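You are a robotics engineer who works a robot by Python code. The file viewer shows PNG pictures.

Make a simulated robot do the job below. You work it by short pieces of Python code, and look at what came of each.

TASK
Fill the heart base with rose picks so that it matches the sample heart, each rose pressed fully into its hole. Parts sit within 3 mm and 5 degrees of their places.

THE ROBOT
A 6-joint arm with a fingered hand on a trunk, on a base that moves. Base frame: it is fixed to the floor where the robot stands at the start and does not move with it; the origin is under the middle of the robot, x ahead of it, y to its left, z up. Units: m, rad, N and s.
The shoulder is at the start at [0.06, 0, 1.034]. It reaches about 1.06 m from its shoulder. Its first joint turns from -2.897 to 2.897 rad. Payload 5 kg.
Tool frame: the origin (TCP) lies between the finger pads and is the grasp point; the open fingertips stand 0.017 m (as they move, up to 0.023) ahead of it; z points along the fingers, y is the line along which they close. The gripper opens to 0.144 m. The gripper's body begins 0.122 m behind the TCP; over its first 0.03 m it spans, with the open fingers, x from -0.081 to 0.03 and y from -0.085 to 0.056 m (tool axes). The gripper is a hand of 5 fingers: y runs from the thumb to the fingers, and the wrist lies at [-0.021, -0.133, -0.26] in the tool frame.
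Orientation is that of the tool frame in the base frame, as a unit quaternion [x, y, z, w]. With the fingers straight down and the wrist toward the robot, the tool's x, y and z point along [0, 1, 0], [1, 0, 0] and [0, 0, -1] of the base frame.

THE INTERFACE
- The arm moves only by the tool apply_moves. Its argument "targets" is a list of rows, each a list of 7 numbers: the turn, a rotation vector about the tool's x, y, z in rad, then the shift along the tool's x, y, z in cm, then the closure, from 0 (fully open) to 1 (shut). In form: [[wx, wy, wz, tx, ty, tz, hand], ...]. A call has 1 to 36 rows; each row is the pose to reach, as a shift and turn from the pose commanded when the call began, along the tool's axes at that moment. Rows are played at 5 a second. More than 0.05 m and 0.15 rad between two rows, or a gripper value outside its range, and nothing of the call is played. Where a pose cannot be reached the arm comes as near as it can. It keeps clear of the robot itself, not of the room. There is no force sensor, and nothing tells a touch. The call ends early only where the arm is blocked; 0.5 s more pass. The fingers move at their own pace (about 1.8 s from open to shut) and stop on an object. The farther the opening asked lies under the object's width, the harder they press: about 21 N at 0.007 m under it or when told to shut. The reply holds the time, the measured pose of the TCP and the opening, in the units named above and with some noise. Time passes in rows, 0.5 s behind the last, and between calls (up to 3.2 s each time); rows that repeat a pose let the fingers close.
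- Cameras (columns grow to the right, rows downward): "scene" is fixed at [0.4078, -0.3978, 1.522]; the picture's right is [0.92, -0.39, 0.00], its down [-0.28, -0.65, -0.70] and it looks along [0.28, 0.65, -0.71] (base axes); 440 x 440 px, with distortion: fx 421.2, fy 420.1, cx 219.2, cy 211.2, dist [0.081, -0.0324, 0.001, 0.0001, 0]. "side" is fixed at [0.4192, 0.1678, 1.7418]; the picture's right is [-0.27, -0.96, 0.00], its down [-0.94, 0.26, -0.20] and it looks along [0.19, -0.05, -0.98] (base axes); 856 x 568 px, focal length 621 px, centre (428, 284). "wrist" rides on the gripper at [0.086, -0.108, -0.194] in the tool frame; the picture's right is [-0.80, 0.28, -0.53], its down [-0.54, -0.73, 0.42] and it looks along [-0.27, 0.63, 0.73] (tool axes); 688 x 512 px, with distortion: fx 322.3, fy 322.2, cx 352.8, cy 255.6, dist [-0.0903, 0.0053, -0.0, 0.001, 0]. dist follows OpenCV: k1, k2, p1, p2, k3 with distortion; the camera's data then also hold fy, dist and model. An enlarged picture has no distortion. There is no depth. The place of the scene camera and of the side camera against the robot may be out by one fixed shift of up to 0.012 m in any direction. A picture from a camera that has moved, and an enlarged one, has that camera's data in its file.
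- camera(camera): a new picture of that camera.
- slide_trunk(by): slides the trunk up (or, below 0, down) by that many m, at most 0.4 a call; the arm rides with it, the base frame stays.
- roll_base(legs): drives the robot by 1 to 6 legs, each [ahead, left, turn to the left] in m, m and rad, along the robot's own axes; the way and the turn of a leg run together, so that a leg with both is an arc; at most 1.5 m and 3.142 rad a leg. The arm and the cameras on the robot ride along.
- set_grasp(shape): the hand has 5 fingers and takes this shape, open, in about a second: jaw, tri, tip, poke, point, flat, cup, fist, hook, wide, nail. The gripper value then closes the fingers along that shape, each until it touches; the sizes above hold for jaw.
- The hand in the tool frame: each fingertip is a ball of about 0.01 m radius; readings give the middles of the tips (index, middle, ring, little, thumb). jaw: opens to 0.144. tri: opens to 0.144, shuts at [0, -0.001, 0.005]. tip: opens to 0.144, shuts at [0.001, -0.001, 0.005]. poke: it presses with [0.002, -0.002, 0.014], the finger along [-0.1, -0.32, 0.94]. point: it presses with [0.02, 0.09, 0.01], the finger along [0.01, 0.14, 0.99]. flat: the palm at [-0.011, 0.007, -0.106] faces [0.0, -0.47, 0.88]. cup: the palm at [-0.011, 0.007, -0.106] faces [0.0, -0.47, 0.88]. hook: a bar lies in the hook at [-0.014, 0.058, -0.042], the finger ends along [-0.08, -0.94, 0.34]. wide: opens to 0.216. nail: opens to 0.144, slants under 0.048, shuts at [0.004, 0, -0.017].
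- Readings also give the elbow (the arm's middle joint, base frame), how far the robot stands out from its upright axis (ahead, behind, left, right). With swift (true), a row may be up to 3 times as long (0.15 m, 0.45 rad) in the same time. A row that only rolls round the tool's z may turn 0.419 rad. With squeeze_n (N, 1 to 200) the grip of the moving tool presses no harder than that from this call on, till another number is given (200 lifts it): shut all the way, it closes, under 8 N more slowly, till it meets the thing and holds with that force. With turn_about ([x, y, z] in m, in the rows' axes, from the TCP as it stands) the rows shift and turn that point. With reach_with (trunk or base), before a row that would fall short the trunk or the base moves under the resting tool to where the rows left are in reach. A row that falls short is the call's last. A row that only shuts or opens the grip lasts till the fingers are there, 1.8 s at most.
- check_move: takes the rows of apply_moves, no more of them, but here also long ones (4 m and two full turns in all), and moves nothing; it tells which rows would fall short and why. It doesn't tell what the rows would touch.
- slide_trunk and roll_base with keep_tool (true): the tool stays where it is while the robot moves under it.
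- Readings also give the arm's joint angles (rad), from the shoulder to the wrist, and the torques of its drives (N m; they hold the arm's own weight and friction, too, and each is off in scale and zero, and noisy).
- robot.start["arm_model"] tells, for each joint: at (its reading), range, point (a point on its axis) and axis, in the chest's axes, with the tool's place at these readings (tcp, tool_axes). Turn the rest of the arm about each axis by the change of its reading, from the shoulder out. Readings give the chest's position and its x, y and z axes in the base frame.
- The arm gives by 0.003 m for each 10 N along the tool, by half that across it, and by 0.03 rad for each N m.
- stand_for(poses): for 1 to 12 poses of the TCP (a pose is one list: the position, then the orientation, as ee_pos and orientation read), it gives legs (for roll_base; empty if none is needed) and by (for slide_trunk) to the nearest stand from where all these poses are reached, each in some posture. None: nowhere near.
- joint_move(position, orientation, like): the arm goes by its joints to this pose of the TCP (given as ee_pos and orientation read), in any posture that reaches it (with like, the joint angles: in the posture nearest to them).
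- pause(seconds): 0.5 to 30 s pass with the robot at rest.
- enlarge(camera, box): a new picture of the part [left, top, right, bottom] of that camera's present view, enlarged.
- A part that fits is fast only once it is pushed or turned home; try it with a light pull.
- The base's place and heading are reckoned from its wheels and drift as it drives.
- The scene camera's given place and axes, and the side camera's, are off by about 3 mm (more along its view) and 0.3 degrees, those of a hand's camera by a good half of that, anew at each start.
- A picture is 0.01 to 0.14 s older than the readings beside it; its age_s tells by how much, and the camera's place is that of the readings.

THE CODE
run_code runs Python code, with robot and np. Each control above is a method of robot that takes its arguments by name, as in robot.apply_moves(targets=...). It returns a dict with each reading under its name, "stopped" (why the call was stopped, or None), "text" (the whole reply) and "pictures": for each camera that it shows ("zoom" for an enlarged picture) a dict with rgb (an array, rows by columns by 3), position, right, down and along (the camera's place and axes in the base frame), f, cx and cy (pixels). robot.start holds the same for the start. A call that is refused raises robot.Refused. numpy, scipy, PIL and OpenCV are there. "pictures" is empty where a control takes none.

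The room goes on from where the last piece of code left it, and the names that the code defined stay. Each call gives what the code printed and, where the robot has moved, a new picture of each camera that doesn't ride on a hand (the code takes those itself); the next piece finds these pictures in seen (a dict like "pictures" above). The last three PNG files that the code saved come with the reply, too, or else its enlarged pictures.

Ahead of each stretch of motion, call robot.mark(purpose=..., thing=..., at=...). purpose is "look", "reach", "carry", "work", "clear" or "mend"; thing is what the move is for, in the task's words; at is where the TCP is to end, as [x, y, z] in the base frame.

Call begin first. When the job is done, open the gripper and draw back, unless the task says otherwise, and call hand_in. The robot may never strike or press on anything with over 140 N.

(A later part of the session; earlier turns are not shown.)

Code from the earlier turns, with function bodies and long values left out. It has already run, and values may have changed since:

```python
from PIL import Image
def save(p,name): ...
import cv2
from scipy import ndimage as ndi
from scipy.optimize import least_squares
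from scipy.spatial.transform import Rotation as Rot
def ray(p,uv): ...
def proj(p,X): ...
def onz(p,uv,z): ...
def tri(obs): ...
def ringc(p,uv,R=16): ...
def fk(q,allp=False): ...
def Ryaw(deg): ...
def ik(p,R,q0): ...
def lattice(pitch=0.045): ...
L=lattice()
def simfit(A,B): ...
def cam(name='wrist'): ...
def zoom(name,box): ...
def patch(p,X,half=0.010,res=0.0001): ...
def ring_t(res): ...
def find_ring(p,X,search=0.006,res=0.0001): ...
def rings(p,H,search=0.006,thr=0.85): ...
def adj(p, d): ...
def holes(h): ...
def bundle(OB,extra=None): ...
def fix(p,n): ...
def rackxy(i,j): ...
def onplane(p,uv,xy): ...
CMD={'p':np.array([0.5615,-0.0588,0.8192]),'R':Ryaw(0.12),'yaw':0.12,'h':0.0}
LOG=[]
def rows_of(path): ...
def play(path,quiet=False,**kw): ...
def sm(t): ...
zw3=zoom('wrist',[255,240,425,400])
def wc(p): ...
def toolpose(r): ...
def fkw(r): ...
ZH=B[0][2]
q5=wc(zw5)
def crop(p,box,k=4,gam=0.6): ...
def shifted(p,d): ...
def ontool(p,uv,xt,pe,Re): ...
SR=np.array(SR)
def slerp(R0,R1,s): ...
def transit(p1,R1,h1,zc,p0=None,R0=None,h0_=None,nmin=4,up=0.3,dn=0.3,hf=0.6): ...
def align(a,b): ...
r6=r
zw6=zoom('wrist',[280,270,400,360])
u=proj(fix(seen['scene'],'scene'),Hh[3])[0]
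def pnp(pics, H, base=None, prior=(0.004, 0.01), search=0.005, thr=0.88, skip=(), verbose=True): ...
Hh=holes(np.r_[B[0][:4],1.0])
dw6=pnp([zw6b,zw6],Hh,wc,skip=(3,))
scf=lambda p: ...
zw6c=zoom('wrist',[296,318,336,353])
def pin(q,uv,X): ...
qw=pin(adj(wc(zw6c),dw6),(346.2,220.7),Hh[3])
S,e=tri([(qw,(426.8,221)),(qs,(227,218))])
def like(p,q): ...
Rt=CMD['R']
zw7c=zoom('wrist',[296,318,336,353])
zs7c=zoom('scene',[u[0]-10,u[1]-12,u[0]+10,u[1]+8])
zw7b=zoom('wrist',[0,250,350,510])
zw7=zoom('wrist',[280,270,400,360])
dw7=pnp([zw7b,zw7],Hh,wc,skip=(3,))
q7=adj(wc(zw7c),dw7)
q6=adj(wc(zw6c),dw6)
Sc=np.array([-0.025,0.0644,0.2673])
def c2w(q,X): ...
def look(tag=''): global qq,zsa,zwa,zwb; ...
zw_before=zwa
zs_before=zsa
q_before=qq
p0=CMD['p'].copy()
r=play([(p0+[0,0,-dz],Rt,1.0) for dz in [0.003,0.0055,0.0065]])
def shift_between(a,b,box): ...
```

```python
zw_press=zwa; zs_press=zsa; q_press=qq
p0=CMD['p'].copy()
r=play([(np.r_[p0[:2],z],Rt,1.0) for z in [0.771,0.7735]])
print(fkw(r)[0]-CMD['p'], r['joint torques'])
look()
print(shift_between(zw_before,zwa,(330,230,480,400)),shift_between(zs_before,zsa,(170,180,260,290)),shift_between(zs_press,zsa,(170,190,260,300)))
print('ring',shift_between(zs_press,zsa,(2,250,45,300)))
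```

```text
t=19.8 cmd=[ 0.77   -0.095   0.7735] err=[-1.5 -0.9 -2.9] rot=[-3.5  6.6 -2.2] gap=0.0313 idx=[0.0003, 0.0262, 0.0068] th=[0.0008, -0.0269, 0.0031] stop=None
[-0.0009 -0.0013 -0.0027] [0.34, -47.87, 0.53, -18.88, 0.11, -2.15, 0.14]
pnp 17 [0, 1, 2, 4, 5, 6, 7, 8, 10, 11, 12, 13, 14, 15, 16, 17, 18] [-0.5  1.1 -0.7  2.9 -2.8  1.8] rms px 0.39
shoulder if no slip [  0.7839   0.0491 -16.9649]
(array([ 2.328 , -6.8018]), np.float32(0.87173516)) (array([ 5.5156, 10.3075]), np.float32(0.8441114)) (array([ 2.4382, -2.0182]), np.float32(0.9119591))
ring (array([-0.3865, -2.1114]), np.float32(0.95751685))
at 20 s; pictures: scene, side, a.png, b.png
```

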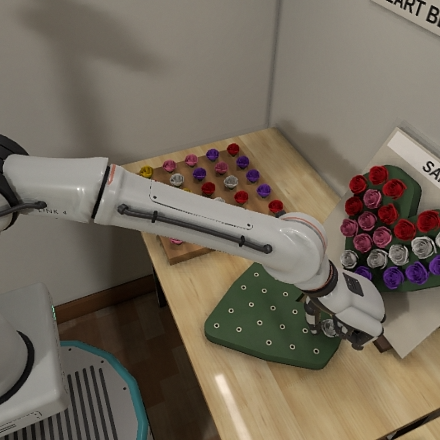

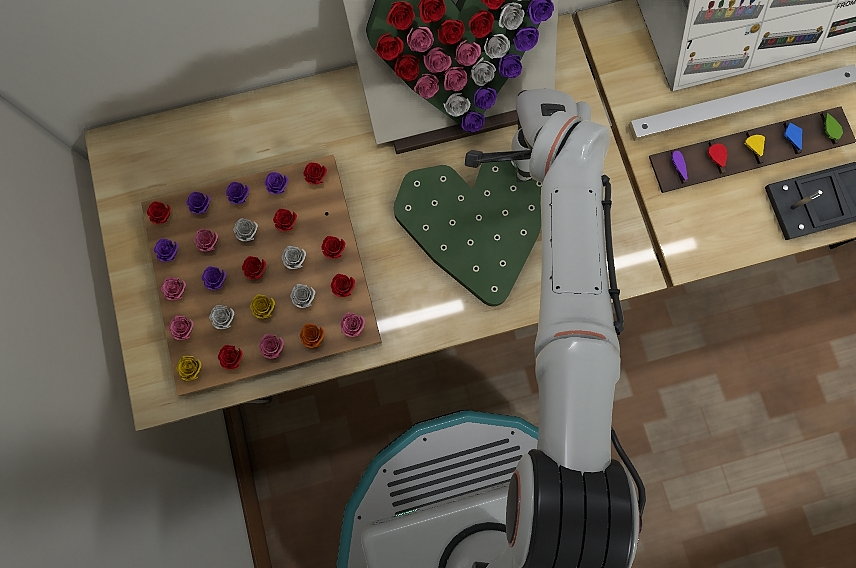

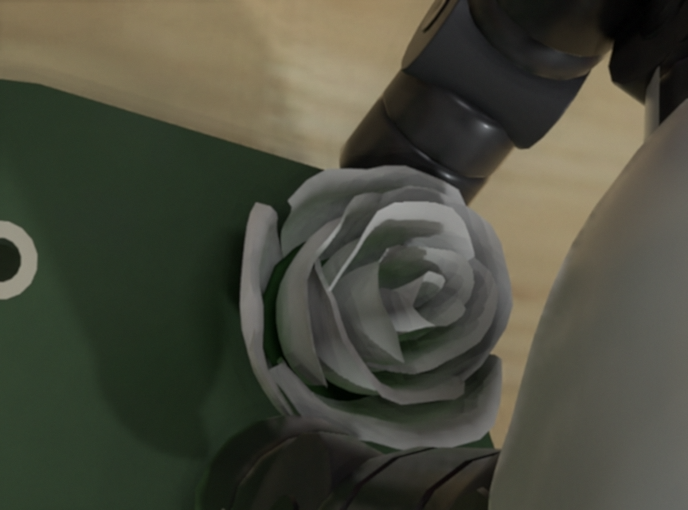

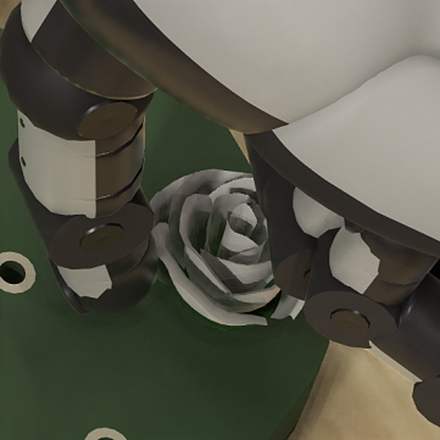

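```python
HS_=np.array([(0.001,0.026,0.011,.010),(0.004,0.042,-0.015,.011),(0.01,0.052,-0.045,.012),(0.018,0.046,-0.09,.015),(-0.012,0.042,-0.042,.013),(-0.008,0.045,-0.095,.015),(-0.036,0.038,-0.048,.013),(-0.035,0.042,-0.1,.015),(-0.062,0.025,-0.052,.014),(-0.066,0.035,-0.105,.016),(0.086,-0.108,-0.195,.03)])
Ms=np.linalg.lstsq(np.c_[L[[21,20,19,15,16,17,4,18,14,0]],np.ones(10)],SR,rcond=None)[0]
nS=np.cross(Ms[0],Ms[1]); nS/=np.linalg.norm(nS); nS*=-np.sign(nS[0])
SAMP=np.c_[L,np.ones(22)]@Ms-0.008*nS
def clear_sample(path):
    m=1
    for p,R,h in path:
        X=p+HS_[:,:3]@R.T
        m=min(m,(np.linalg.norm(X[:,None]-SAMP[None],axis=2)-HS_[:,3:]-0.022).min())
        k=X[:,1]<0.16
        if k.any(): m=min(m,(((X-SAMP[0])@nS+0.045-HS_[:,3])[k]).min())
    return m
def arc(p0,R0,h0_,p1,R1,h1,zc,v0,v1,vmax=0.045,acc=0.014,rad=0.04,first=0.006,last=0.004,hstart=0.0):
    # straight up by v0, a rounded flight at height zc, straight down the last v1
    p0=np.array(p0,float);p1=np.array(p1,float); dv=np.r_[p1[:2]-p0[:2],0]; d=np.linalg.norm(dv); e=dv/d; rr=min(rad,d/2)
    a=p0+[0,0,v0]; b=p1+[0,0,v1]; ca=np.r_[p0[:2],max(zc,a[2])]; cb=np.r_[p1[:2],max(zc,b[2])]
    t=np.linspace(0,1,60)[:,None]
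    bz=lambda A,Bc,Cc:(1-t)**2*A+2*t*(1-t)*Bc+t*t*Cc
    Pp=np.vstack([p0+(a-p0)*t,bz(a,ca,ca+e*rr),(ca+e*rr)+(cb-e*rr-ca-e*rr)*t,bz(cb-e*rr,cb,b),b+(p1-b)*t])
    s=np.r_[0,np.cumsum(np.linalg.norm(np.diff(Pp,axis=0),axis=1)+1e-9)]; Ls=s[-1]
    for n in range(3,40):
        k=np.arange(n); v=np.minimum(np.minimum(first+acc*k,last+acc*0.75*(n-1-k)),vmax)
        if v.sum()>=Ls: break
    ss=np.cumsum(v)*Ls/v.sum(); out=[]
    for x in ss:
        p=np.array([np.interp(x,s,Pp[:,i]) for i in range(3)]); f=np.clip((p-p0)@e/d,0,1)
        out.append((p,slerp(R0,R1,0.5*f+0.5*sm(f)),h0_+(h1-h0_)*float(np.clip(f/0.5,0,1))))
    return out
RK=np.array([0.5768,0.2425,np.radians(-0.37)])
Rp=Ryaw(25); ZHOV=0.807; HOPEN=0.66
p0=np.r_[CMD['p'][:2],0.7712]; R0=CMD['R']
rel=[(p0,R0,1.0),(p0,R0,HOPEN)]
tgt=np.r_[rackxy(4,0)-(Rp@np.array([0,-0.0012,0]))[:2],ZHOV]
path=rel+arc(p0,R0,HOPEN,tgt,Rp,HOPEN,0.822,0.028,0.004)
print(np.array([p for p,_,_ in path]),clear_sample(path),robot.check_move(targets=rows_of(path))['text'][:100])
if clear_sample(path)>0.008:
    robot.mark(purpose='clear',thing='white rose pick',at=list(map(float,p0+[0,0,0.03])))
    play(rel)
    robot.mark(purpose='reach',thing='red rose pick',at=list(map(float,np.r_[tgt[:2],0.78])))
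    r=play(path[2:]); r8=r; print(fkw(r)[0]-CMD['p'])
    w8=cam(); save(w8,'a.png'); zw8=zoom('wrist',[270,285,390,375]); save(zw8,'b.png')
    zs8=zoom('scene',[u[0]-25,u[1]-35,u[0]+25,u[1]+15]); save(zs8,'c.png')
```

```text
[[ 0.77   -0.095   0.7712]
 [ 0.77   -0.095   0.7712]
 [ 0.77   -0.095   0.7769]
 [ 0.77   -0.095   0.7961]
 [ 0.7736 -0.0775  0.8195]
 [ 0.782  -0.0355  0.822 ]
 [ 0.7905  0.0066  0.822 ]
 [ 0.799   0.0488  0.822 ]
 [ 0.8075  0.0909  0.822 ]
 [ 0.816   0.1331  0.822 ]
 [ 0.8246  0.1753  0.822 ]
 [ 0.8313  0.2085  0.8219]
 [ 0.836   0.2318  0.8192]
 [ 0.8379  0.2413  0.8108]
 [ 0.8379  0.2413  0.807 ]] -0.00023433879789570497 every row is in reach
fingertips at the last pose, as now bent (base frame): [[0.863, 0.251, 0.8], [
at 20 s; pictures: scene, side
```

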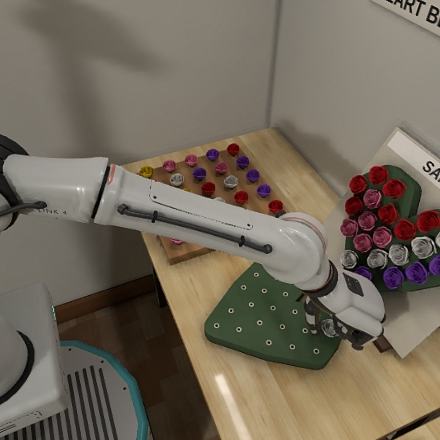

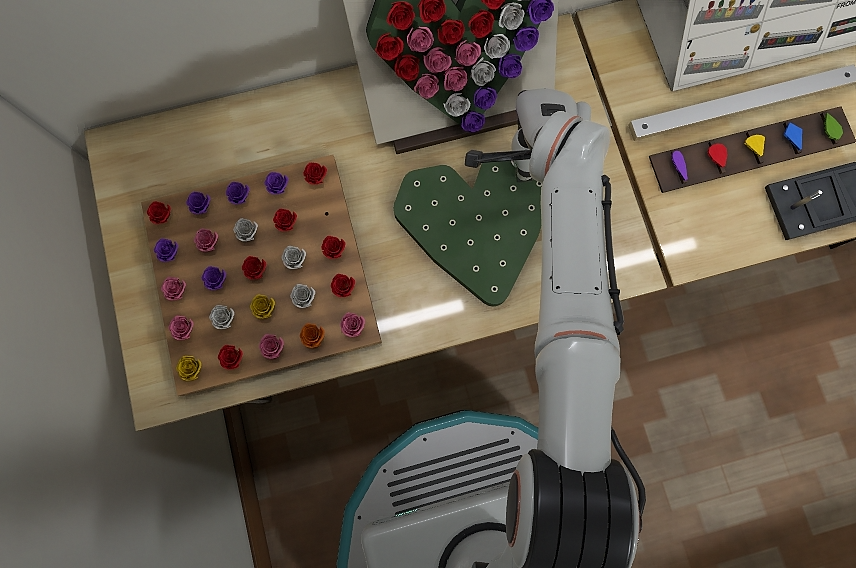

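```python
tgt=np.r_[rackxy(2,0)-(Rp@np.array([0,-0.0012,0]))[:2],ZHOV]
path=rel+arc(p0,R0,HOPEN,tgt,Rp,HOPEN,0.822,0.028,0.004)
print(len(path),clear_sample(path),clear_sample(path[:1]),robot.check_move(targets=rows_of(path))['text'][:30])
if clear_sample(path)>0.008:
    robot.mark(purpose='clear',thing='white rose pick',at=list(map(float,p0+[0,0,0.03])))
    play(rel)
    zw_rel=zoom('wrist',[280,270,400,360]); zwb_rel=zoom('wrist',[0,250,350,510])
    robot.mark(purpose='reach',thing='red rose pick',at=list(map(float,np.r_[tgt[:2],0.78])))
    r=play(path[2:]); r8=r; print(fkw(r)[0]-CMD['p'])
    w8=cam(); save(w8,'a.png'); zw8=zoom('wrist',[270,285,390,375]); save(zw8,'b.png')
    zs8=zoom('scene',[u[0]-25,u[1]-35,u[0]+25,u[1]+15]); save(zs8,'c.png')
```

```text
15 0.022255669871891773 0.02307859094528892 every row is in reach
fingerti
t=21.5 cmd=[ 0.77   -0.095   0.7712] err=[ 0.2 -0.2 -0.7] rot=[-5.   5.4  0.7] gap=0.0501 idx=[0.0005, 0.036, 0.0048] th=[0.0003, -0.0351, 0.0042] stop=None
t=25.2 cmd=[0.7079 0.2422 0.807 ] err=[ 0.8 -2.8  0.8] rot=[-1.2  5.5 -4.4] gap=0.05 idx=[0.0005, 0.036, 0.0048] th=[0.0003, -0.0351, 0.0042] stop=None
[ 0.0009 -0.0019  0.0012]
at 25 s; pictures: scene, side, a.png, b.png, c.png
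```

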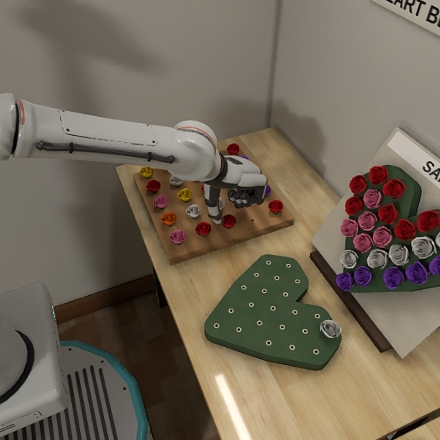

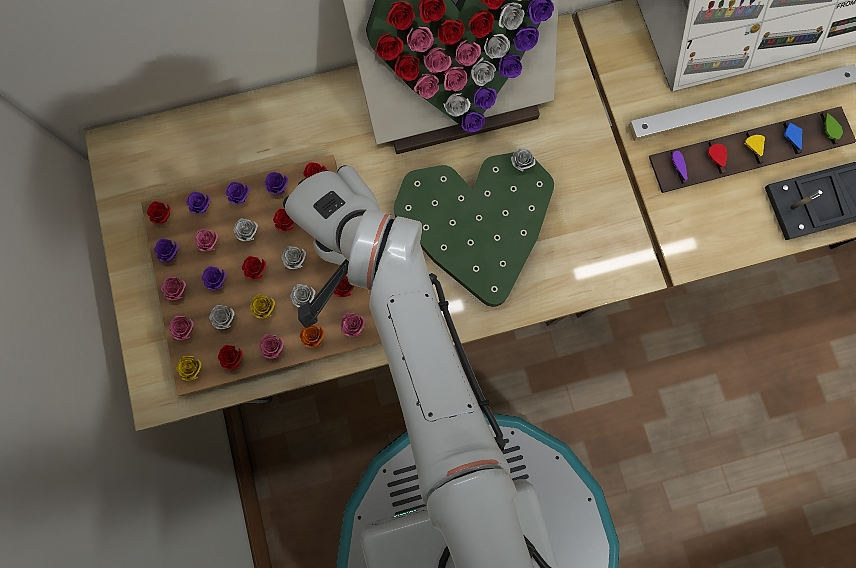

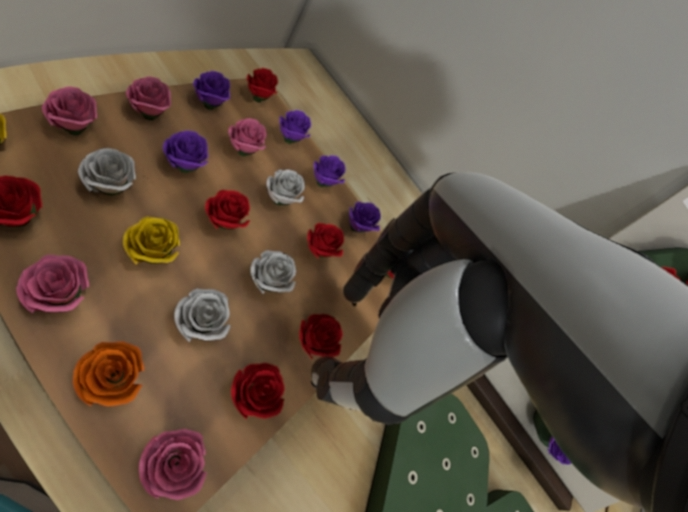

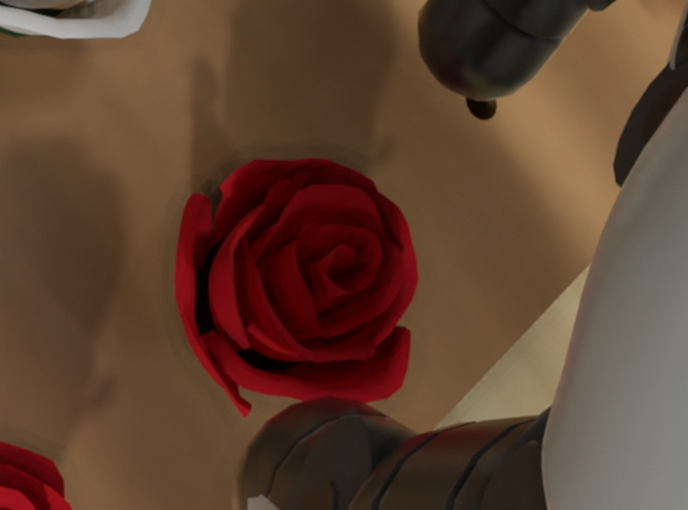

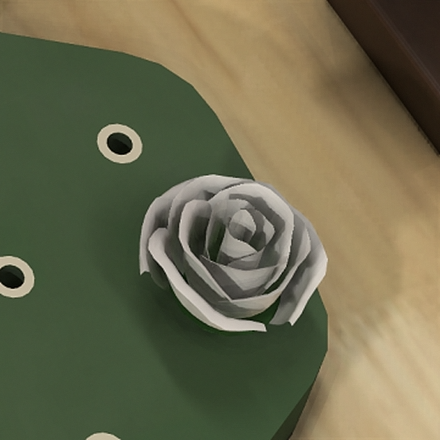

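```python
def zavg(name,box,n=3):
    ps=[zoom(name,box) for _ in range(n)]; q=dict(ps[0]); q['rgb']=np.mean([np.asarray(p['rgb']).astype(np.float32) for p in ps],0); return q
def zoom_at(q,X,half_m=0.03,name='wrist',n=3):
    uv=proj(q,X)[0]; hh=half_m*q['f']/np.linalg.norm(X-q['position'])*1.1; H_,W_=q['rgb'].shape[:2]; hw=hh*W_/H_
    return zavg(name,[max(0,uv[0]-hw),max(0,uv[1]-hh),min(W_,uv[0]+hw),min(H_,uv[1]+hh)],n)
VW={}
for ij in [(2,0),(2,1),(1,0),(1,1),(3,1),(2,2),(1,2),(0,0),(0,1),(3,2)]:
    O=np.r_[rackxy(*ij),ZH]; z_=zoom_at(wc(w8),O+[0,0,0.02]); VW[ij]=shifted(wc(z_),-O)
def vcam(q,X,half=0.027,N=360):
    # the same camera turned to look at X, with the vertical upright
    al=X-q['position']; D=np.linalg.norm(al); al=al/D; ri=np.cross(al,[0,0,1.]); ri/=np.linalg.norm(ri); dn=np.cross(al,ri)
    v={'position':q['position'],'along':al,'right':ri,'down':dn,'f':N/2*D/half,'cx':N/2-.5,'cy':N/2-.5}
    uu,vv=np.meshgrid(np.arange(N),np.arange(N)); uv=proj(q,q['position']+ray(v,np.c_[uu.ravel(),vv.ravel()])).astype(np.float32)
    v['rgb']=cv2.remap(np.asarray(q['rgb']).astype(np.float32),uv[:,0].reshape(N,N),uv[:,1].reshape(N,N),cv2.INTER_LINEAR)
    return v
VV={k:vcam(q,np.array([0,0,0.02])) for k,q in VW.items()}
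tiles=[(np.clip(v['rgb']/255,0,1)**0.6*255).astype(np.uint8) for v in VV.values()]
Image.fromarray(np.vstack([np.hstack(tiles[:3]),np.hstack(tiles[3:6])])).save('a.png')
print(onz(wc(zw8),(481.5,105),ZH),rackxy(3,0))
```

```text
[[0.7706 0.2405 0.7453]] [0.7718 0.2412]
at 25 s; pictures: a.png
```

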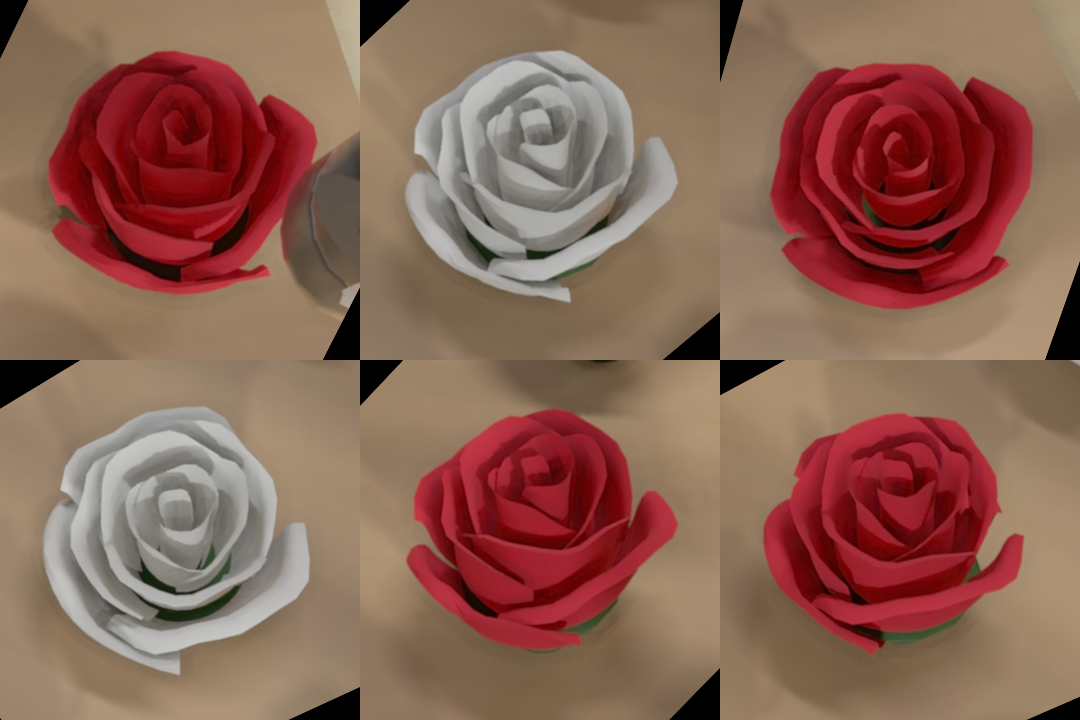

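```python
def tensor(rgb,sig=1.2):
    I=np.log(np.asarray(rgb,np.float32)+12); I=cv2.GaussianBlur(I,(0,0),sig)
    gx=cv2.Sobel(I,cv2.CV_32F,1,0,ksize=3)/8; gy=cv2.Sobel(I,cv2.CV_32F,0,1,ksize=3)/8
    return np.dstack([(gx*gx).sum(2),(gx*gy).sum(2),(gy*gy).sum(2)])
def samp(J,uv):
    sh=uv.shape[:-1]; u_=uv.reshape(-1,2)
    return np.stack([ndi.map_coordinates(J[...,c],[u_[:,1],u_[:,0]],order=1,mode='constant') for c in range(J.shape[2])],-1).reshape(*sh,-1)
def oriented(J,uv,n):
    j=samp(J,uv); return np.maximum(j[...,0]*n[...,0]**2+2*j[...,1]*n[...,0]*n[...,1]+j[...,2]*n[...,1]**2,0), j[...,0]+j[...,2]
def edgels(v,thr):
    J=tensor(v['rgb']); th=0.5*np.arctan2(2*J[...,1],J[...,0]-J[...,2]); m=np.sqrt(J[...,0]+J[...,2])
    yy,xx=np.nonzero(m>thr); n=np.c_[np.cos(th[yy,xx]),np.sin(th[yy,xx])]; P_=np.c_[xx,yy].astype(float)
    a=samp(m[...,None],P_-n)[:,0]; c=samp(m[...,None],P_+n)[:,0]; b=m[yy,xx]; k=(b>=a)&(b>c)
    off=0.5*(a-c)/(a-2*b+c-1e-9)
    return (P_+n*off[:,None])[k],n[k],b[k]
ref=VV[(2,0)]; E,Nn,Mg=edgels(ref,0.022)
rgb=ref['rgb']; mask=ndi.binary_fill_holes(ndi.binary_closing(rgb[...,0]>2.6*rgb[...,1]+2,iterations=3)); l,n=ndi.label(mask); mask=l==l[180,180]
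k=ndi.binary_dilation(mask,iterations=3)[E[:,1].round().astype(int),E[:,0].round().astype(int)]; E,Nn,Mg=E[k],Nn[k],Mg[k]
Tn=np.c_[-Nn[:,1],Nn[:,0]]; zs_=np.arange(0.006,0.039,0.0003); JJ={k:tensor(v['rgb'],1.6) for k,v in VV.items()}
SC=np.zeros((len(E),len(zs_)))
for iz,z in enumerate(zs_):
    X=onz(ref,E,z); X2=onz(ref,E+Tn,z)
    for k,v in VV.items():
        if k==(2,0) or k in[(3,2),(0,1)]: continue
        a=proj(v,X); t=proj(v,X2)-a; t/=np.linalg.norm(t,axis=1,keepdims=True)
        o,tr=oriented(JJ[k],a,np.c_[t[:,1],-t[:,0]]); SC[:,iz]+=(o/(tr+1e-9))**3*np.sqrt(tr)/(np.sqrt(tr)+0.03)
Dm=np.linalg.norm(E[:,None]-E[None],axis=2); perp=np.abs(((E[:,None]-E[None])*Nn[:,None]).sum(2))
Wt=np.exp(-(Dm/12)**2)*np.exp(-(perp/2.5)**2)*np.abs(Nn@Nn.T)**4
SA=ndi.gaussian_filter1d(Wt@SC/Wt.sum(1,keepdims=True),1.5,axis=1); zi=zs_[SA.argmax(1)]; conf=SA.max(1)-np.median(SA,1)
good=(conf>0.7)&(Wt.sum(1)>6); print(len(E),good.sum())
XE=np.array([onz(ref,e,z)[0] for e,z in zip(E,zi)]); XT=np.array([onz(ref,e+t,z)[0] for e,t,z in zip(E,Tn,zi)])-XE; XT/=np.linalg.norm(XT,axis=1,keepdims=True)
def draw(v,X,col=None,k=2):
    im=cv2.resize((np.clip(np.asarray(v['rgb'])/255,0,1)**0.6*255).astype(np.uint8),None,fx=k,fy=k)
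    for i,p in enumerate(proj(v,X)):
        c=(0,255,255) if col is None else tuple(int(x) for x in cv2.applyColorMap(np.uint8([[np.clip(col[i],0,1)*255]]),cv2.COLORMAP_JET)[0,0][::-1])
        cv2.circle(im,(int(round((p[0]+.5)*k-.5)),int(round((p[1]+.5)*k-.5))),1 if k>1 else 0,c,-1)
    return im
Image.fromarray(np.hstack([draw(VV[k],XE[good],(zi[good]-0.006)/0.033) for k in [(2,0),(2,1)]])).save('a.png')
```

```text
7341 6686
at 25 s; pictures: a.png
```

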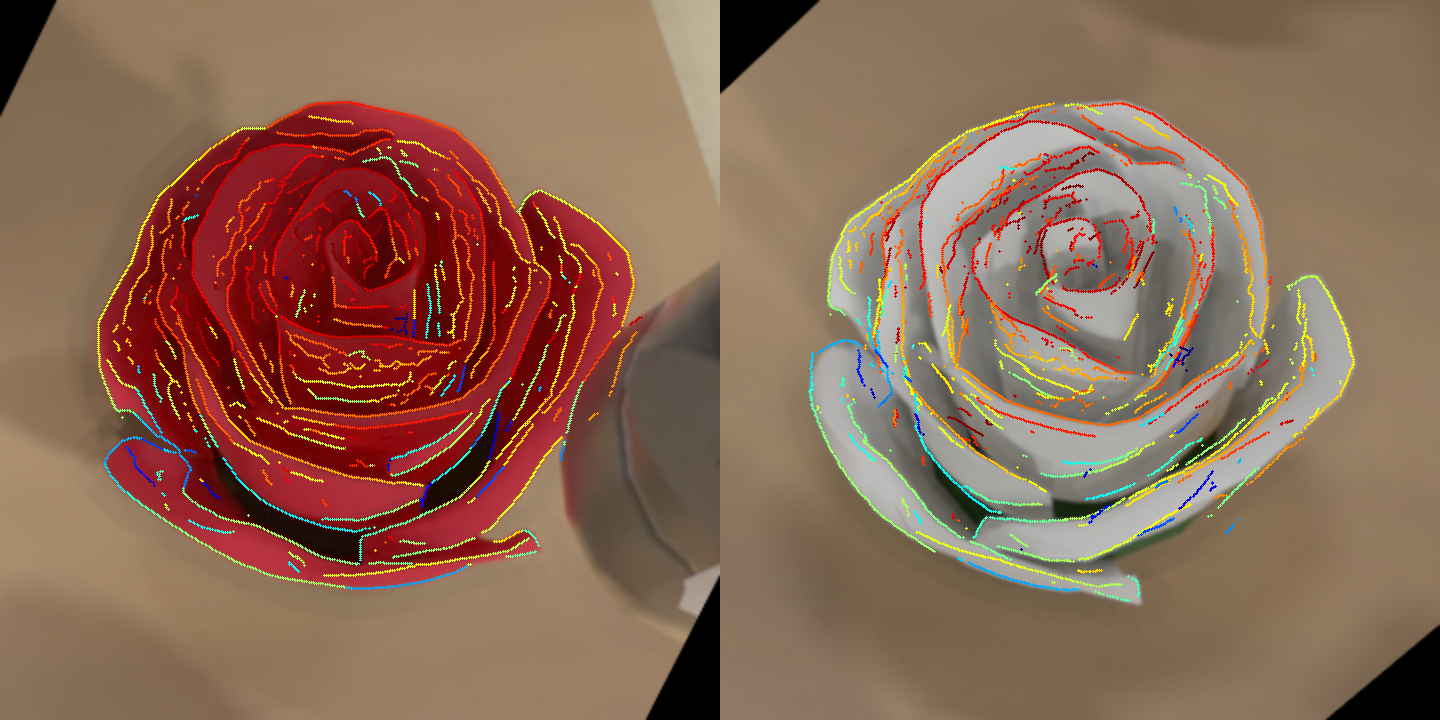

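```python
def resp(J,uv,n,c=0.02):
    o,tr=oriented(J,uv,n); return (o/(tr+1e-9))**2*np.sqrt(o)/(np.sqrt(o)+c)
def model_uv(v,X,T):
    a=proj(v,X); t=proj(v,X+T*1e-4)-a; t/=np.linalg.norm(t,axis=1,keepdims=True); return a,np.c_[t[:,1],-t[:,0]]
def fit_rose(q,R0,t0,X,T,free=(0,1,2,3,4,5),sig=None,coarse=0.005,spins=(0,),extra=None):
    # pose of the rose (origin at the foot of its head); turns are about the head's middle
    c0=np.array([0,0,0.024]); v=vcam(q,t0+R0@c0,0.030,400); J=tensor(v['rgb'],1.3); Jc=tensor(v['rgb'],2.0)
    sig=np.array([.01,.01,.001,.1,.1,.1]) if sig is None else np.array(sig)
    def pose(x):
        R=Rot.from_rotvec(x[3:]).as_matrix()@R0; return R,t0+R0@c0+x[:3]-R@c0
    best=(-1,None); g=np.arange(-coarse,coarse+1e-9,0.0003)
    for sp in spins:
        x=np.r_[0,0,0,0,0,sp]; R,t=pose(x); a,n=model_uv(v,X[::4]@R.T+t,T[::4]@R.T)
        Jx=np.c_[proj(v,t+R@c0+[1e-3,0,0])[0]-proj(v,t+R@c0)[0],proj(v,t+R@c0+[0,1e-3,0])[0]-proj(v,t+R@c0)[0]]*1000
        D=np.array([(gx,gy) for gx in g for gy in g]); s=resp(Jc,a[None]+(D@Jx.T)[:,None],n[None]).mean(1)
        if s.max()>best[0]: best=(s.max(),np.r_[D[s.argmax()],0,0,0,sp])
    x=best[1]; fr=list(free)
    for rng in [6,5,4,3,2.5,2,2]:
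        R,t=pose(x); a,n=model_uv(v,X@R.T+t,T@R.T); o=np.arange(-rng,rng+.01,0.25)
        uv=a[:,None]+n[:,None]*o[None,:,None]; oo,tr=oriented(J,uv,n[:,None]); m=np.sqrt(oo)
        pk=np.zeros_like(m,bool); pk[:,1:-1]=(m[:,1:-1]>=m[:,:-2])&(m[:,1:-1]>m[:,2:])
        sc=pk*(oo/(tr+1e-9))**2*m/(m+0.02)*np.exp(-(o/rng/1.2)**2); k=sc.argmax(1); w=sc.max(1); tg=a+n*o[k][:,None]; ok=w>0.2
        def f(y):
            xx=x.copy(); xx[fr]=y; R,t=pose(xx); e=((proj(v,X[ok]@R.T+t)-tg[ok])*n[ok]).sum(1)
            e=np.sign(e)*np.sqrt(np.log1p((e/(rng/3))**2))*(rng/3)*w[ok]/3
            return np.r_[e,(xx/sig)[fr],[] if extra is None else extra(R,t)]
        x[fr]=least_squares(f,x[fr],x_scale=np.array([1e-3]*3+[.03]*3)[fr],max_nfev=8).x
    R,t=pose(x); a,n=model_uv(v,X@R.T+t,T@R.T); s=resp(J,a,n)
    return R,t,s,v
X0,T0_=XE[good&(Mg>0.03)],XT[good&(Mg>0.03)]; print(len(X0))
S_=[]
for k in [(2,1),(1,1),(1,0),(3,1),(2,2),(0,0)]:
    R,t,s,v=fit_rose(VW[k],np.eye(3),np.zeros(3),X0,T0_,free=(0,1,5),coarse=0.002); S_.append(s); print(k,(t*1000).round(2),Rot.from_matrix(R).as_rotvec(degrees=True).round(1),s.mean().round(2))
R3,t3,s3,v3=fit_rose(wc(zw3),np.eye(3),np.r_[rackxy(3,0),ZH],X0,T0_,free=(0,1,5)); print('zw3',t3,s3.mean())
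keep=(np.mean(S_[:4],0)>0.33)&(s3>0.2); XM,TM=X0[keep],T0_[keep]; print(len(XM))
Rz=lambda d:Rot.from_euler('z',d,degrees=True).as_matrix()
R6,t6,s6,v6=fit_rose(like(zw6,qw),Rz(-45),Hh[3]+[-.002,-.001,0.0277],XM,TM,spins=np.radians([-6,-3,0,3,6]))
print('zw6',(t6-Hh[3])*1000,R6[:,2],s6.mean(),'shoulder in model',R6.T@(S-t6)*1000)
R5,t5,s5_,v5=fit_rose(q5,align(np.array([0,0,1.]),np.array([-.08,-.04,1])),np.array([0.7729,0.242,0.7909]),XM,TM,spins=np.radians([-6,-3,0,3,6]))
print('zw5',t5,R5[:,2],s5_.mean(),'shoulder in model',R5.T@(np.array([0.7742,0.2427,0.7747])-t5)*1000)
Image.fromarray(np.hstack([draw(v6,XM@R6.T+t6,k=1),draw(v5,XM@R5.T+t5,k=1),draw(v3,XM@R3.T+t3,k=1)])).save('a.png')
```

```text
6308
(2, 1) [ 0.   -0.04  0.  ] [0.  0.  0.2] 0.73
(1, 1) [0.1 0.1 0. ] [0.  0.  0.1] 0.74
(1, 0) [-0.02  0.03  0.  ] [ 0.  0. -0.] 0.72
(3, 1) [-0.13 -0.05  0.  ] [0.  0.  0.1] 0.73
(2, 2) [ 0.07  0.04 -0.  ] [ 0.   0.  -0.2] 0.73
(0, 0) [-0.07  0.09  0.  ] [ 0.  0. -0.] 0.68
zw3 [0.7715 0.241  0.7453] 0.5913871565869859
5170
zw6 [-1.3774 -0.8322 29.0871] [-0.0511  0.015   0.9986] 0.6147731170738625 shoulder in model [ -0.6863  -0.7241 -17.5969]
zw5 [0.7729 0.2424 0.7923] [-0.1217 -0.0721  0.9899] 0.6272087241560729 shoulder in model [ -0.9512  -0.8972 -17.6389]
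at 25 s; pictures: a.png
```

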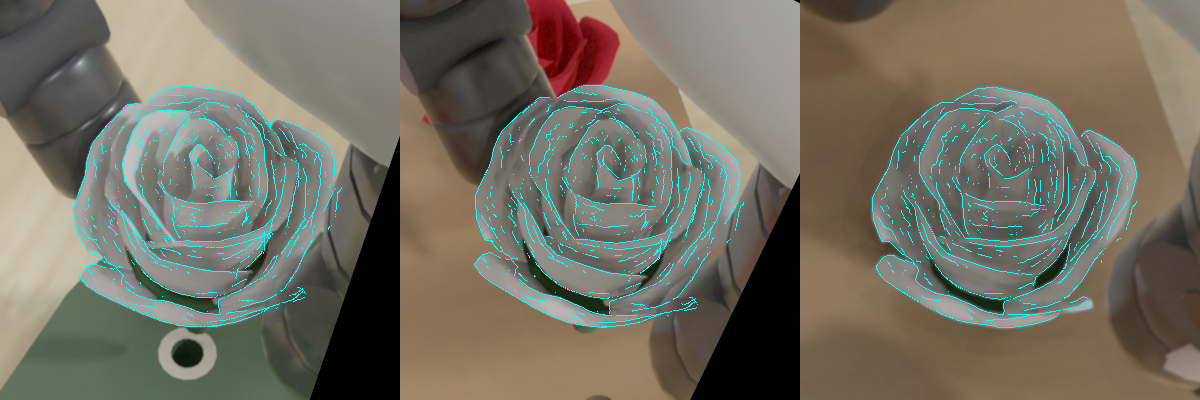

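```python
drel=pnp([zwb_rel],Hh,wc,skip=(3,)); qrel=adj(wc(zw_rel),drel)
Rr,tr_,sr,vr=fit_rose(qrel,Rz(-45),Hh[3],XM,TM,spins=np.radians([-6,-3,0,3,6]),sig=[.01,.01,.003,.1,.1,.1])
print('seated',(tr_-Hh[3])*1000,Rr[:,2],sr.mean(),'hole in model',Rr.T@(Hh[3]-tr_)*1000)
Rr2,tr2,sr2,_=fit_rose(qrel,Rz(-45),Hh[3]+[0,0,0.001],XM,TM,free=(0,1,2,5),spins=np.radians([-6,-3,0,3,6]),sig=[.01,.01,.003,.1,.1,.1])
print('seated upright',(tr2-Hh[3])*1000,sr2.mean(),'hole in model',Rr2.T@(Hh[3]-tr2)*1000)
for nm,q_ in [('before',q_before),('press',q_press),('pull',qq)]:
    R_,t_,s_,_=fit_rose(q_,Rz(-45),Hh[3]+[0,0,0.002],XM,TM,spins=np.radians([-3,0,3]),sig=[.01,.01,.003,.1,.1,.1])
    print(nm,(t_-Hh[3])*1000,R_[:,2],s_.mean().round(2),R_.T@(Hh[3]-t_)*1000)
for nm,q_,R0_,t0_ in [('zw6',like(zw6,qw),R6,t6),('zw5',q5,R5,t5)]:
    R_,t_,s_,_=fit_rose(q_,R0_,t0_,XM,TM,sig=[.01,.01,.003,.1,.1,.1],coarse=0.001); print(nm,(t_-t0_)*1000,R_[:,2])
# side-camera check of the axis: rack rose against the empty rack hole
zsr=zoom('side',[470,130,580,203]); dd=pnp([zoom('side',[380,135,570,315])],Hh,lambda p:fix(p,'side'),skip=(3,)); qsr=adj(fix(zsr,'side'),dd)
R_,t_,s_,vs=fit_rose(qsr,Rz(-45),Hh[3],XM,TM,free=(0,1,3,4,5),spins=np.radians([-6,-3,0,3,6])); print('side',(t_-Hh[3])*1000,R_[:,2],s_.mean(),R_.T@(Hh[3]-t_)*1000)
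Image.fromarray(np.hstack([draw(vr,XM@Rr.T+tr_,k=1),draw(vs,XM@R_.T+t_,k=1)])).save('a.png')
```

```text
pnp 17 [0, 1, 2, 4, 5, 6, 7, 8, 10, 11, 12, 13, 14, 15, 16, 17, 18] [-1.8  2.5 -1.4  6.   2.2 -2.4] rms px 0.39
seated [0.7146 0.3703 0.9452] [-0.0086  0.0014  1.    ] 0.671931838265927 hole in model [-0.2863 -0.7592 -0.9395]
seated upright [0.4707 0.3351 0.7957] 0.6722078360091207 hole in model [-0.122  -0.5647 -0.7957]
before [0.329  0.8839 5.0633] [-0.0566  0.0221  0.9982] 0.64 [ 0.0573 -0.9856 -5.0549]
press [0.9524 0.5121 1.1443] [-0.0317  0.0102  0.9994] 0.64 [-0.398  -1.0338 -1.1187]
pull [1.0414 0.3765 0.9946] [-0.0179  0.0018  0.9998] 0.64 [-0.5351 -0.9877 -0.9765]
zw6 [-0.0261  0.1505  0.2213] [-0.052   0.0139  0.9985]
zw5 [-0.1055  0.003   0.1391] [-0.1213 -0.0715  0.99  ]
pnp 21 [0, 1, 2, 4, 5, 6, 7, 8, 9, 10, 11, 12, 13, 14, 15, 16, 17, 18, 19, 20, 21] [-0.1 -0.7 -4.4 -1.2 -0.1 -3.8] rms px 0.07
side [ 0.6287 -0.1989  0.0009] [-0.0028  0.008   1.    ] 0.7059665378530148 [-0.5984 -0.2769  0.0025]
at 25 s; pictures: a.png
```

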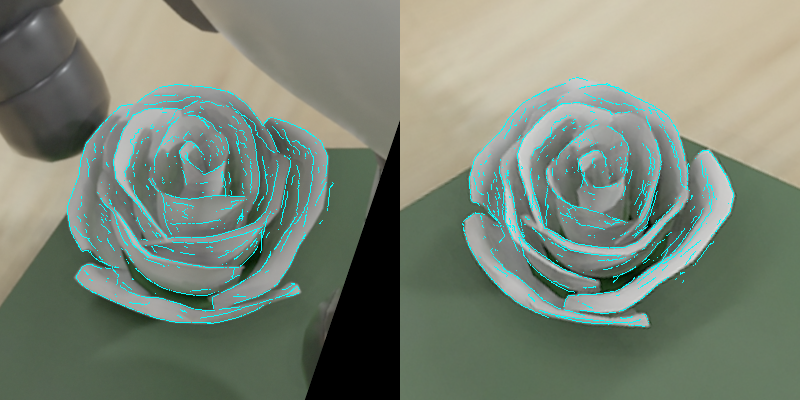

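```python
OM=np.array([-0.0005,-0.00065,-0.0009]); XM=XM-OM
SH=np.array([0,0,-0.0167]); AP=np.array([0,0,-0.0203])
def w2c_(q,X): return np.c_[q['right'],q['down'],q['along']].T@(X-q['position'])
def Rcam(q): return np.c_[q['right'],q['down'],q['along']]
Pc5=w2c_(q5,t5+R5@(OM+[0,0,0.015])); Pc6=w2c_(qw,t6+R6@(OM+[0,0,0.015])); print(Pc5,Pc6)
PC=(Pc5+Pc6)/2
WB=[270,275,400,372]
def rack_fit(ij,box=WB):
    z_=wc(zavg('wrist',box,2))
    R_,t_,s_,v_=fit_rose(z_,np.eye(3),np.r_[rackxy(*ij),ZH],XM,TM,free=(0,1,2,5),sig=[.01,.01,.001,.1,.1,.1],coarse=0.006)
    return z_,R_,t_,s_.mean(),v_
z_,R_,t_,s_,v_=rack_fit((2,0)); EX=0.009
dp=t_+[0,0,0.015+EX]-c2w(z_,PC); print(t_,s_,dp*1000)
p0=CMD['p'].copy(); p1=p0+dp
path=[(np.r_[p1[:2],p0[2]+dp[2]*f],Rp,HOPEN) for f in [0.25,0.65,0.92,1.0]]
r=play(path)
z_,R_,t_,s_,v_=rack_fit((2,0)); dp2=t_+[0,0,0.015+EX]-c2w(z_,PC); print('left over',dp2*1000,s_)
save(z_,'a.png'); z9=z_; t9=t_
```

```text
[-0.0089  0.0549  0.2413] [-0.0092  0.0547  0.2416]
[0.7062 0.241  0.7446] 0.7872855240523242 [ -0.157    0.5902 -29.592 ]
t=26.3 cmd=[0.7077 0.2428 0.7774] err=[ 1.8 -1.  -0.3] rot=[-0.1  7.2 -4.4] gap=0.05 idx=[0.0005, 0.036, 0.0048] th=[0.0003, -0.0351, 0.0042] stop=None
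left over [-0.4172  0.7972  1.6968] 0.7122786667188429
at 26 s; pictures: scene, side, a.png
```

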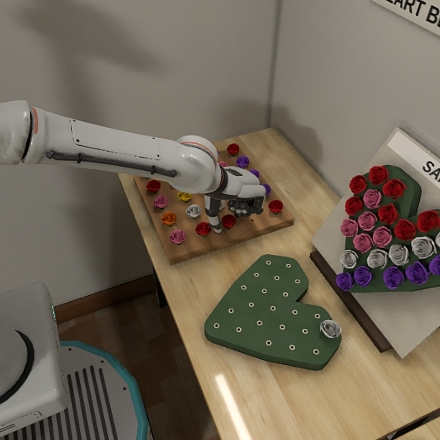

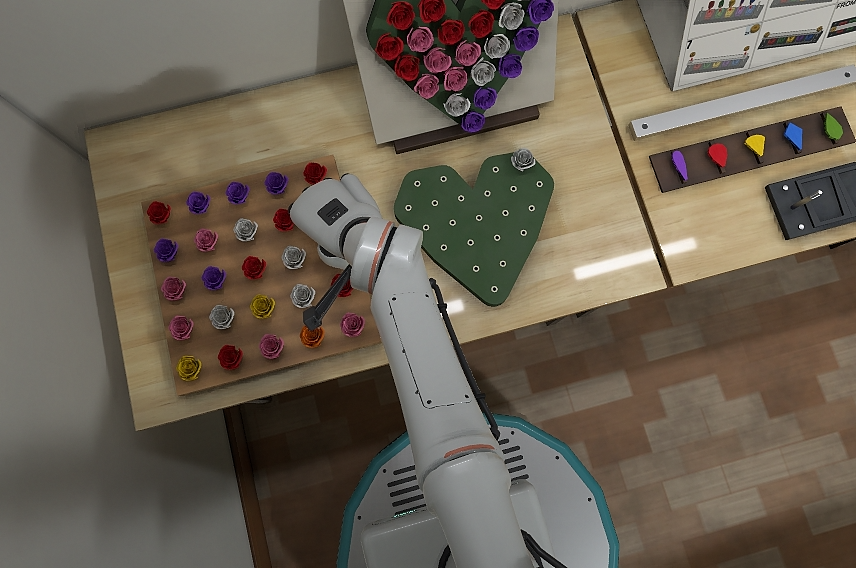

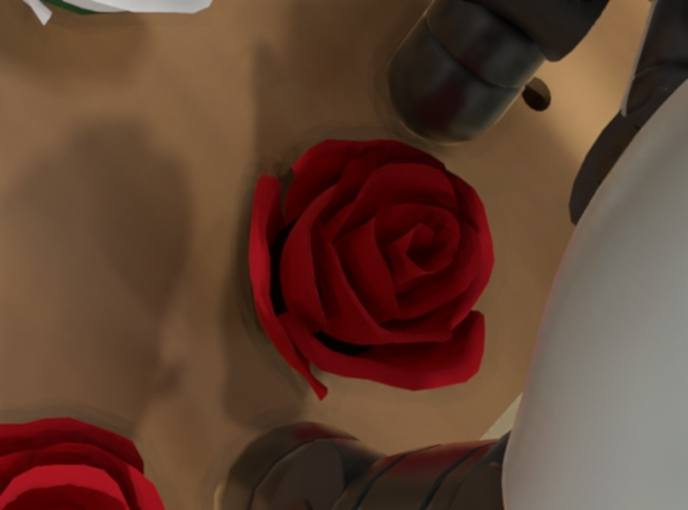

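```python
p1=CMD['p'].copy()
r=play([(p1,Rp,1.0)])
def hand_fit(R0_,t0_,base=wc,sig=[.01,.01,.002,.15,.15,.15],spins=(0,),coarse=0.005):
    z_=base(zavg('wrist',WB,2))
    R_,t_,s_,v_=fit_rose(z_,R0_,t0_,XM,TM,sig=sig,coarse=coarse,spins=spins)
    return z_,R_,t_,s_.mean(),v_
z_,R_,t_,s_,v_=hand_fit(np.eye(3),t9)
print(s_,'axis in tool',Rp.T@R_[:,2],'origin cam',w2c_(z_,t_),'before',w2c_(z9,t9),'moved in tool axes',Rp.T@Rcam(z_)@(w2c_(z_,t_)-w2c_(z9,t9))*1000)
for h in [0.015,0.02,0.024]: print(h,Rp.T@Rcam(z_)@(w2c_(z_,t_+R_@[0,0,h])-PC)*1000)
save({'rgb':z_['rgb']},'a.png'); zs9=zoom('scene',[195,185,260,250]); save(zs9,'b.png')
```

```text
t=27.8 cmd=[0.7077 0.2428 0.7774] err=[ 1.8 -0.9  0.1] rot=[-1.2  5.5 -3.3] gap=0.0349 idx=[0.0008, 0.0286, 0.006] th=[0.0, -0.0271, 0.0037] stop=None
0.661937021817304 axis in tool [-0.0115  0.0093 -0.9999] origin cam [-0.0218  0.0641  0.2575] before [-0.0216  0.0636  0.2577] moved in tool axes [ 0.0432 -0.5099  0.2001]
0.015 [ 0.7522 -0.3688  7.5194]
0.02 [ 0.6951 -0.3225  2.5203]
0.024 [ 0.6495 -0.2854 -1.479 ]
at 28 s; pictures: scene, side, a.png, b.png
```

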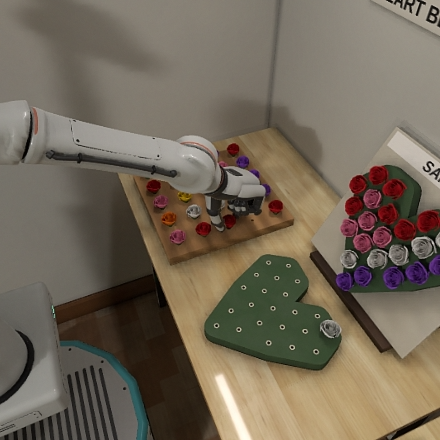

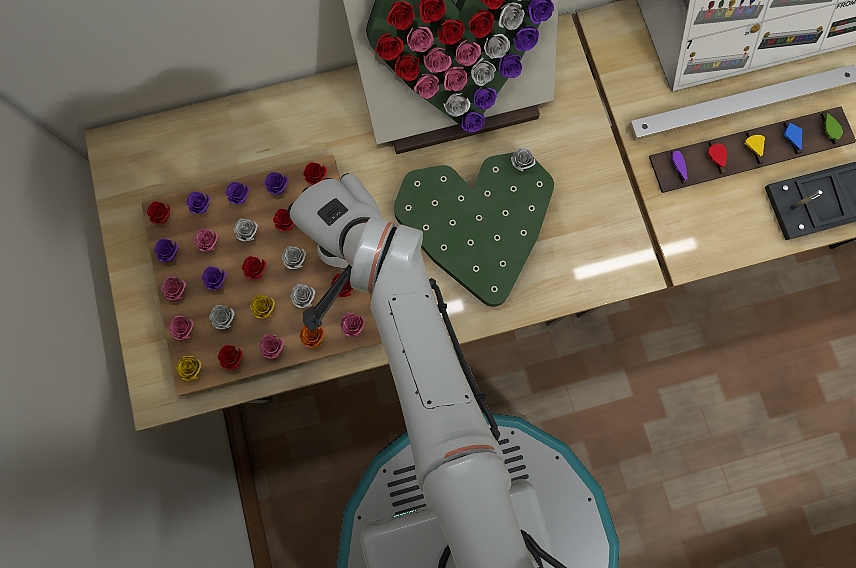

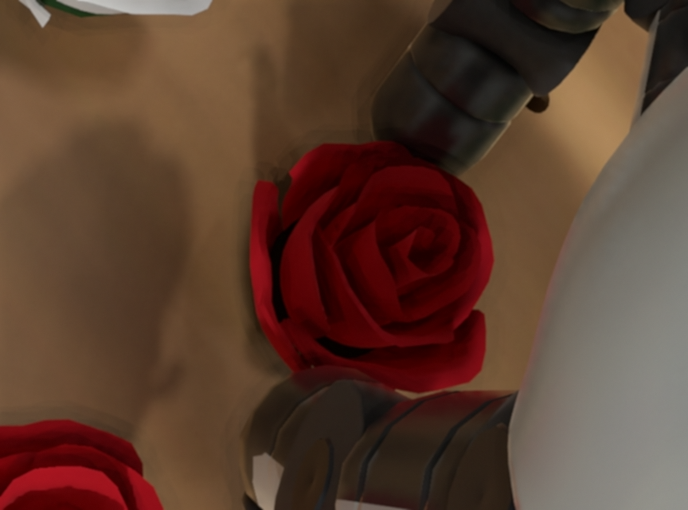

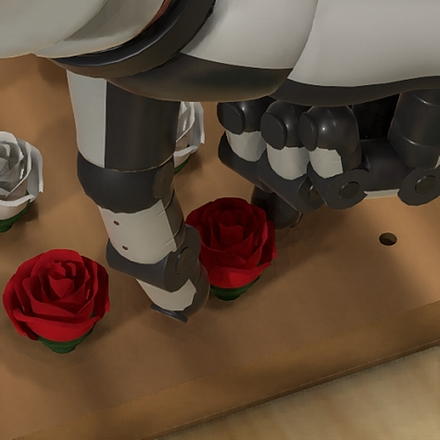

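```python
al=np.array([-0.2668,0.6259,0.7328]); ri=np.array([-0.7972,0.2843,-0.5329]); al/=np.linalg.norm(al); ri-=al*(ri@al); ri/=np.linalg.norm(ri)
CT=wc({'position':np.array([0.0866,-0.1087,-0.195]),'right':ri,'down':np.cross(al,ri),'along':al})
def to_tool(q,R_,t_): return Rcam(CT)@Rcam(q).T@R_, c2w(CT,w2c_(q,t_))
Rtr1,ttr1=to_tool(qw,R6,t6+R6@OM); print('rose 1 apex in tool',ttr1+Rtr1@AP)
c6=[c for c,rr in LOG if rr['time_s']==r6['time_s']][0]
BIAS=(t6+R6@(OM+AP))-(c6['p']+c6['R']@(ttr1+Rtr1@AP)); print('bias',BIAS*1000, 'axis bias',R6[:,2]-c6['R']@Rtr1[:,2])
HAND={}
HAND['R'],HAND['t']=to_tool(z_,R_,t_); print(HAND['t'],HAND['R'][:,2])
PLACED={3:'white'}; TAKEN=[(3,0),(2,0)]
def carry_path(k,yaw,hover=0.008):
    Rt=Ryaw(yaw)@align(-HAND['R'][:,2],np.array([0,0,1.]))
    pt=Hh[k]+[0,0,hover]-BIAS-Rt@(HAND['t']+HAND['R']@AP)
    zc=CMD['p'][2]+0.067
    return arc(CMD['p'],CMD['R'],1.0,pt,Rt,1.0,zc,0.026,0.006,rad=0.05)
path=carry_path(2,-20); print(np.array([p for p,_,_ in path]),clear_sample(path),robot.check_move(targets=rows_of(path))['text'][:22])
def heart_fit(k,verbose=True):
    pics=[zoom('wrist',[0,200,350,512]),zoom('wrist',[170,250,420,512]),zoom('wrist',[215,280,375,400])]
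    d=pnp(pics,Hh,wc,skip=tuple(PLACED)+(k,),verbose=verbose)
    base=lambda p:adj(wc(p),d)
    q=base(pics[0]); Rw=Rcam(q)@Rcam(CT).T
    z_,R_,t_,s_,v_=hand_fit(Rw@HAND['R'],c2w(q,w2c_(CT,HAND['t'])),base,coarse=0.003)
    return z_,R_,t_,s_,v_,pics,base
if clear_sample(path)>0.008:
    robot.mark(purpose='carry',thing='red rose pick',at=list(map(float,path[-1][0]-[0,0,0.028])))
    r=play(path)
    z_,R_,t_,s_,v_,pics,base=heart_fit(2)
    print('fit',s_,'apex',(t_+R_@AP-Hh[2])*1000,'axis',R_[:,2],'in tool',to_tool(z_,R_,t_)[1])
    print('target ring',find_ring(z_,Hh[2],0.002)[1],(find_ring(z_,Hh[2],0.002)[2]-Hh[2])*1000)
    for p in pics[:1]:
        o=rings(base(p),Hh,0.002)
        print({i:tuple(((onz(base(p),u_,ZH)[0]-Hh[i])[:2]*1000).round(2)) for i,u_ in o.items()})
    a_=np.linspace(0,2*np.pi,40); circ=np.c_[np.cos(a_),np.sin(a_),0*a_]
    Image.fromarray(draw(v_,np.vstack([XM[::3]@R_.T+t_,(circ*0.0025+SH)@R_.T+t_,circ*0.0051+Hh[2]]),k=2)).save('a.png')
```

```text
rose 1 apex in tool [0.0007 0.0037 0.0449]
bias [-3.1352 -1.7535  0.4303] axis bias [-0.0003  0.0087 -0.0002]
[ 0.0009 -0.002   0.0324] [-0.0105  0.0069 -0.9999]
[[ 0.7077  0.2428  0.7829]
 [ 0.7077  0.2428  0.8012]
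 [ 0.7096  0.2344  0.8303]
 [ 0.718   0.1978  0.8443]
 [ 0.7271  0.1577  0.8444]
 [ 0.7363  0.1176  0.8444]
 [ 0.7455  0.0774  0.8444]
 [ 0.7546  0.0373  0.8444]
 [ 0.7638 -0.0028  0.8444]
 [ 0.7708 -0.0337  0.8386]
 [ 0.7742 -0.0485  0.8224]
 [ 0.7746 -0.0501  0.8093]
 [ 0.7746 -0.0501  0.8056]] 0.011205935706511454 every row is in reach

t=31.5 cmd=[ 0.7746 -0.0501  0.8056] err=[-1.4 -3.5  0.1] rot=[ 0.1 -0.7 -3.6] gap=0.0342 idx=[0.0008, 0.0286, 0.006] th=[0.0, -0.0271, 0.0037] stop=None
pnp 32 [0, 1, 4, 5, 6, 7, 8, 10, 11, 12, 13, 14, 15, 16, 17, 18] [-1.5  1.8 -2.   5.5  4.5 -4.1] rms px 0.25
fit 0.6562034603037175 apex [ 1.2755 -0.0684  7.5226] axis [-0.0033  0.0089  0.9999] in tool [ 0.001  -0.0017  0.0328]
target ring 0.9676854014396667 [0.1288 0.0428 0.    ]
{0: (np.float64(0.01), np.float64(-0.09)), 1: (np.float64(0.13), np.float64(0.1)), 2: (np.float64(0.33), np.float64(0.28)), 4: (np.float64(-0.05), np.float64(-0.24)), 5: (np.float64(0.02), np.float64(-0.03)), 6: (np.float64(0.09), np.float64(0.11)), 7: (np.float64(0.15), np.float64(0.19)), 8: (np.float64(0.17), np.float64(0.15)), 10: (np.float64(-0.05), np.float64(-0.17)), 11: (np.float64(-0.01), np.float64(0.01)), 12: (np.float64(0.01), np.float64(0.11)), 13: (np.float64(0.03), np.float64(0.11)), 14: (np.float64(0.02), np.float64(0.05)), 15: (np.float64(-0.11), np.float64(-0.09)), 16: (np.float64(-0.12), np.float64(0.04)), 17: (np.float64(-0.14), np.float64(0.09)), 18: (np.float64(-0.15), np.float64(0.04))}
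at 32 s; pictures: scene, side, a.png
```

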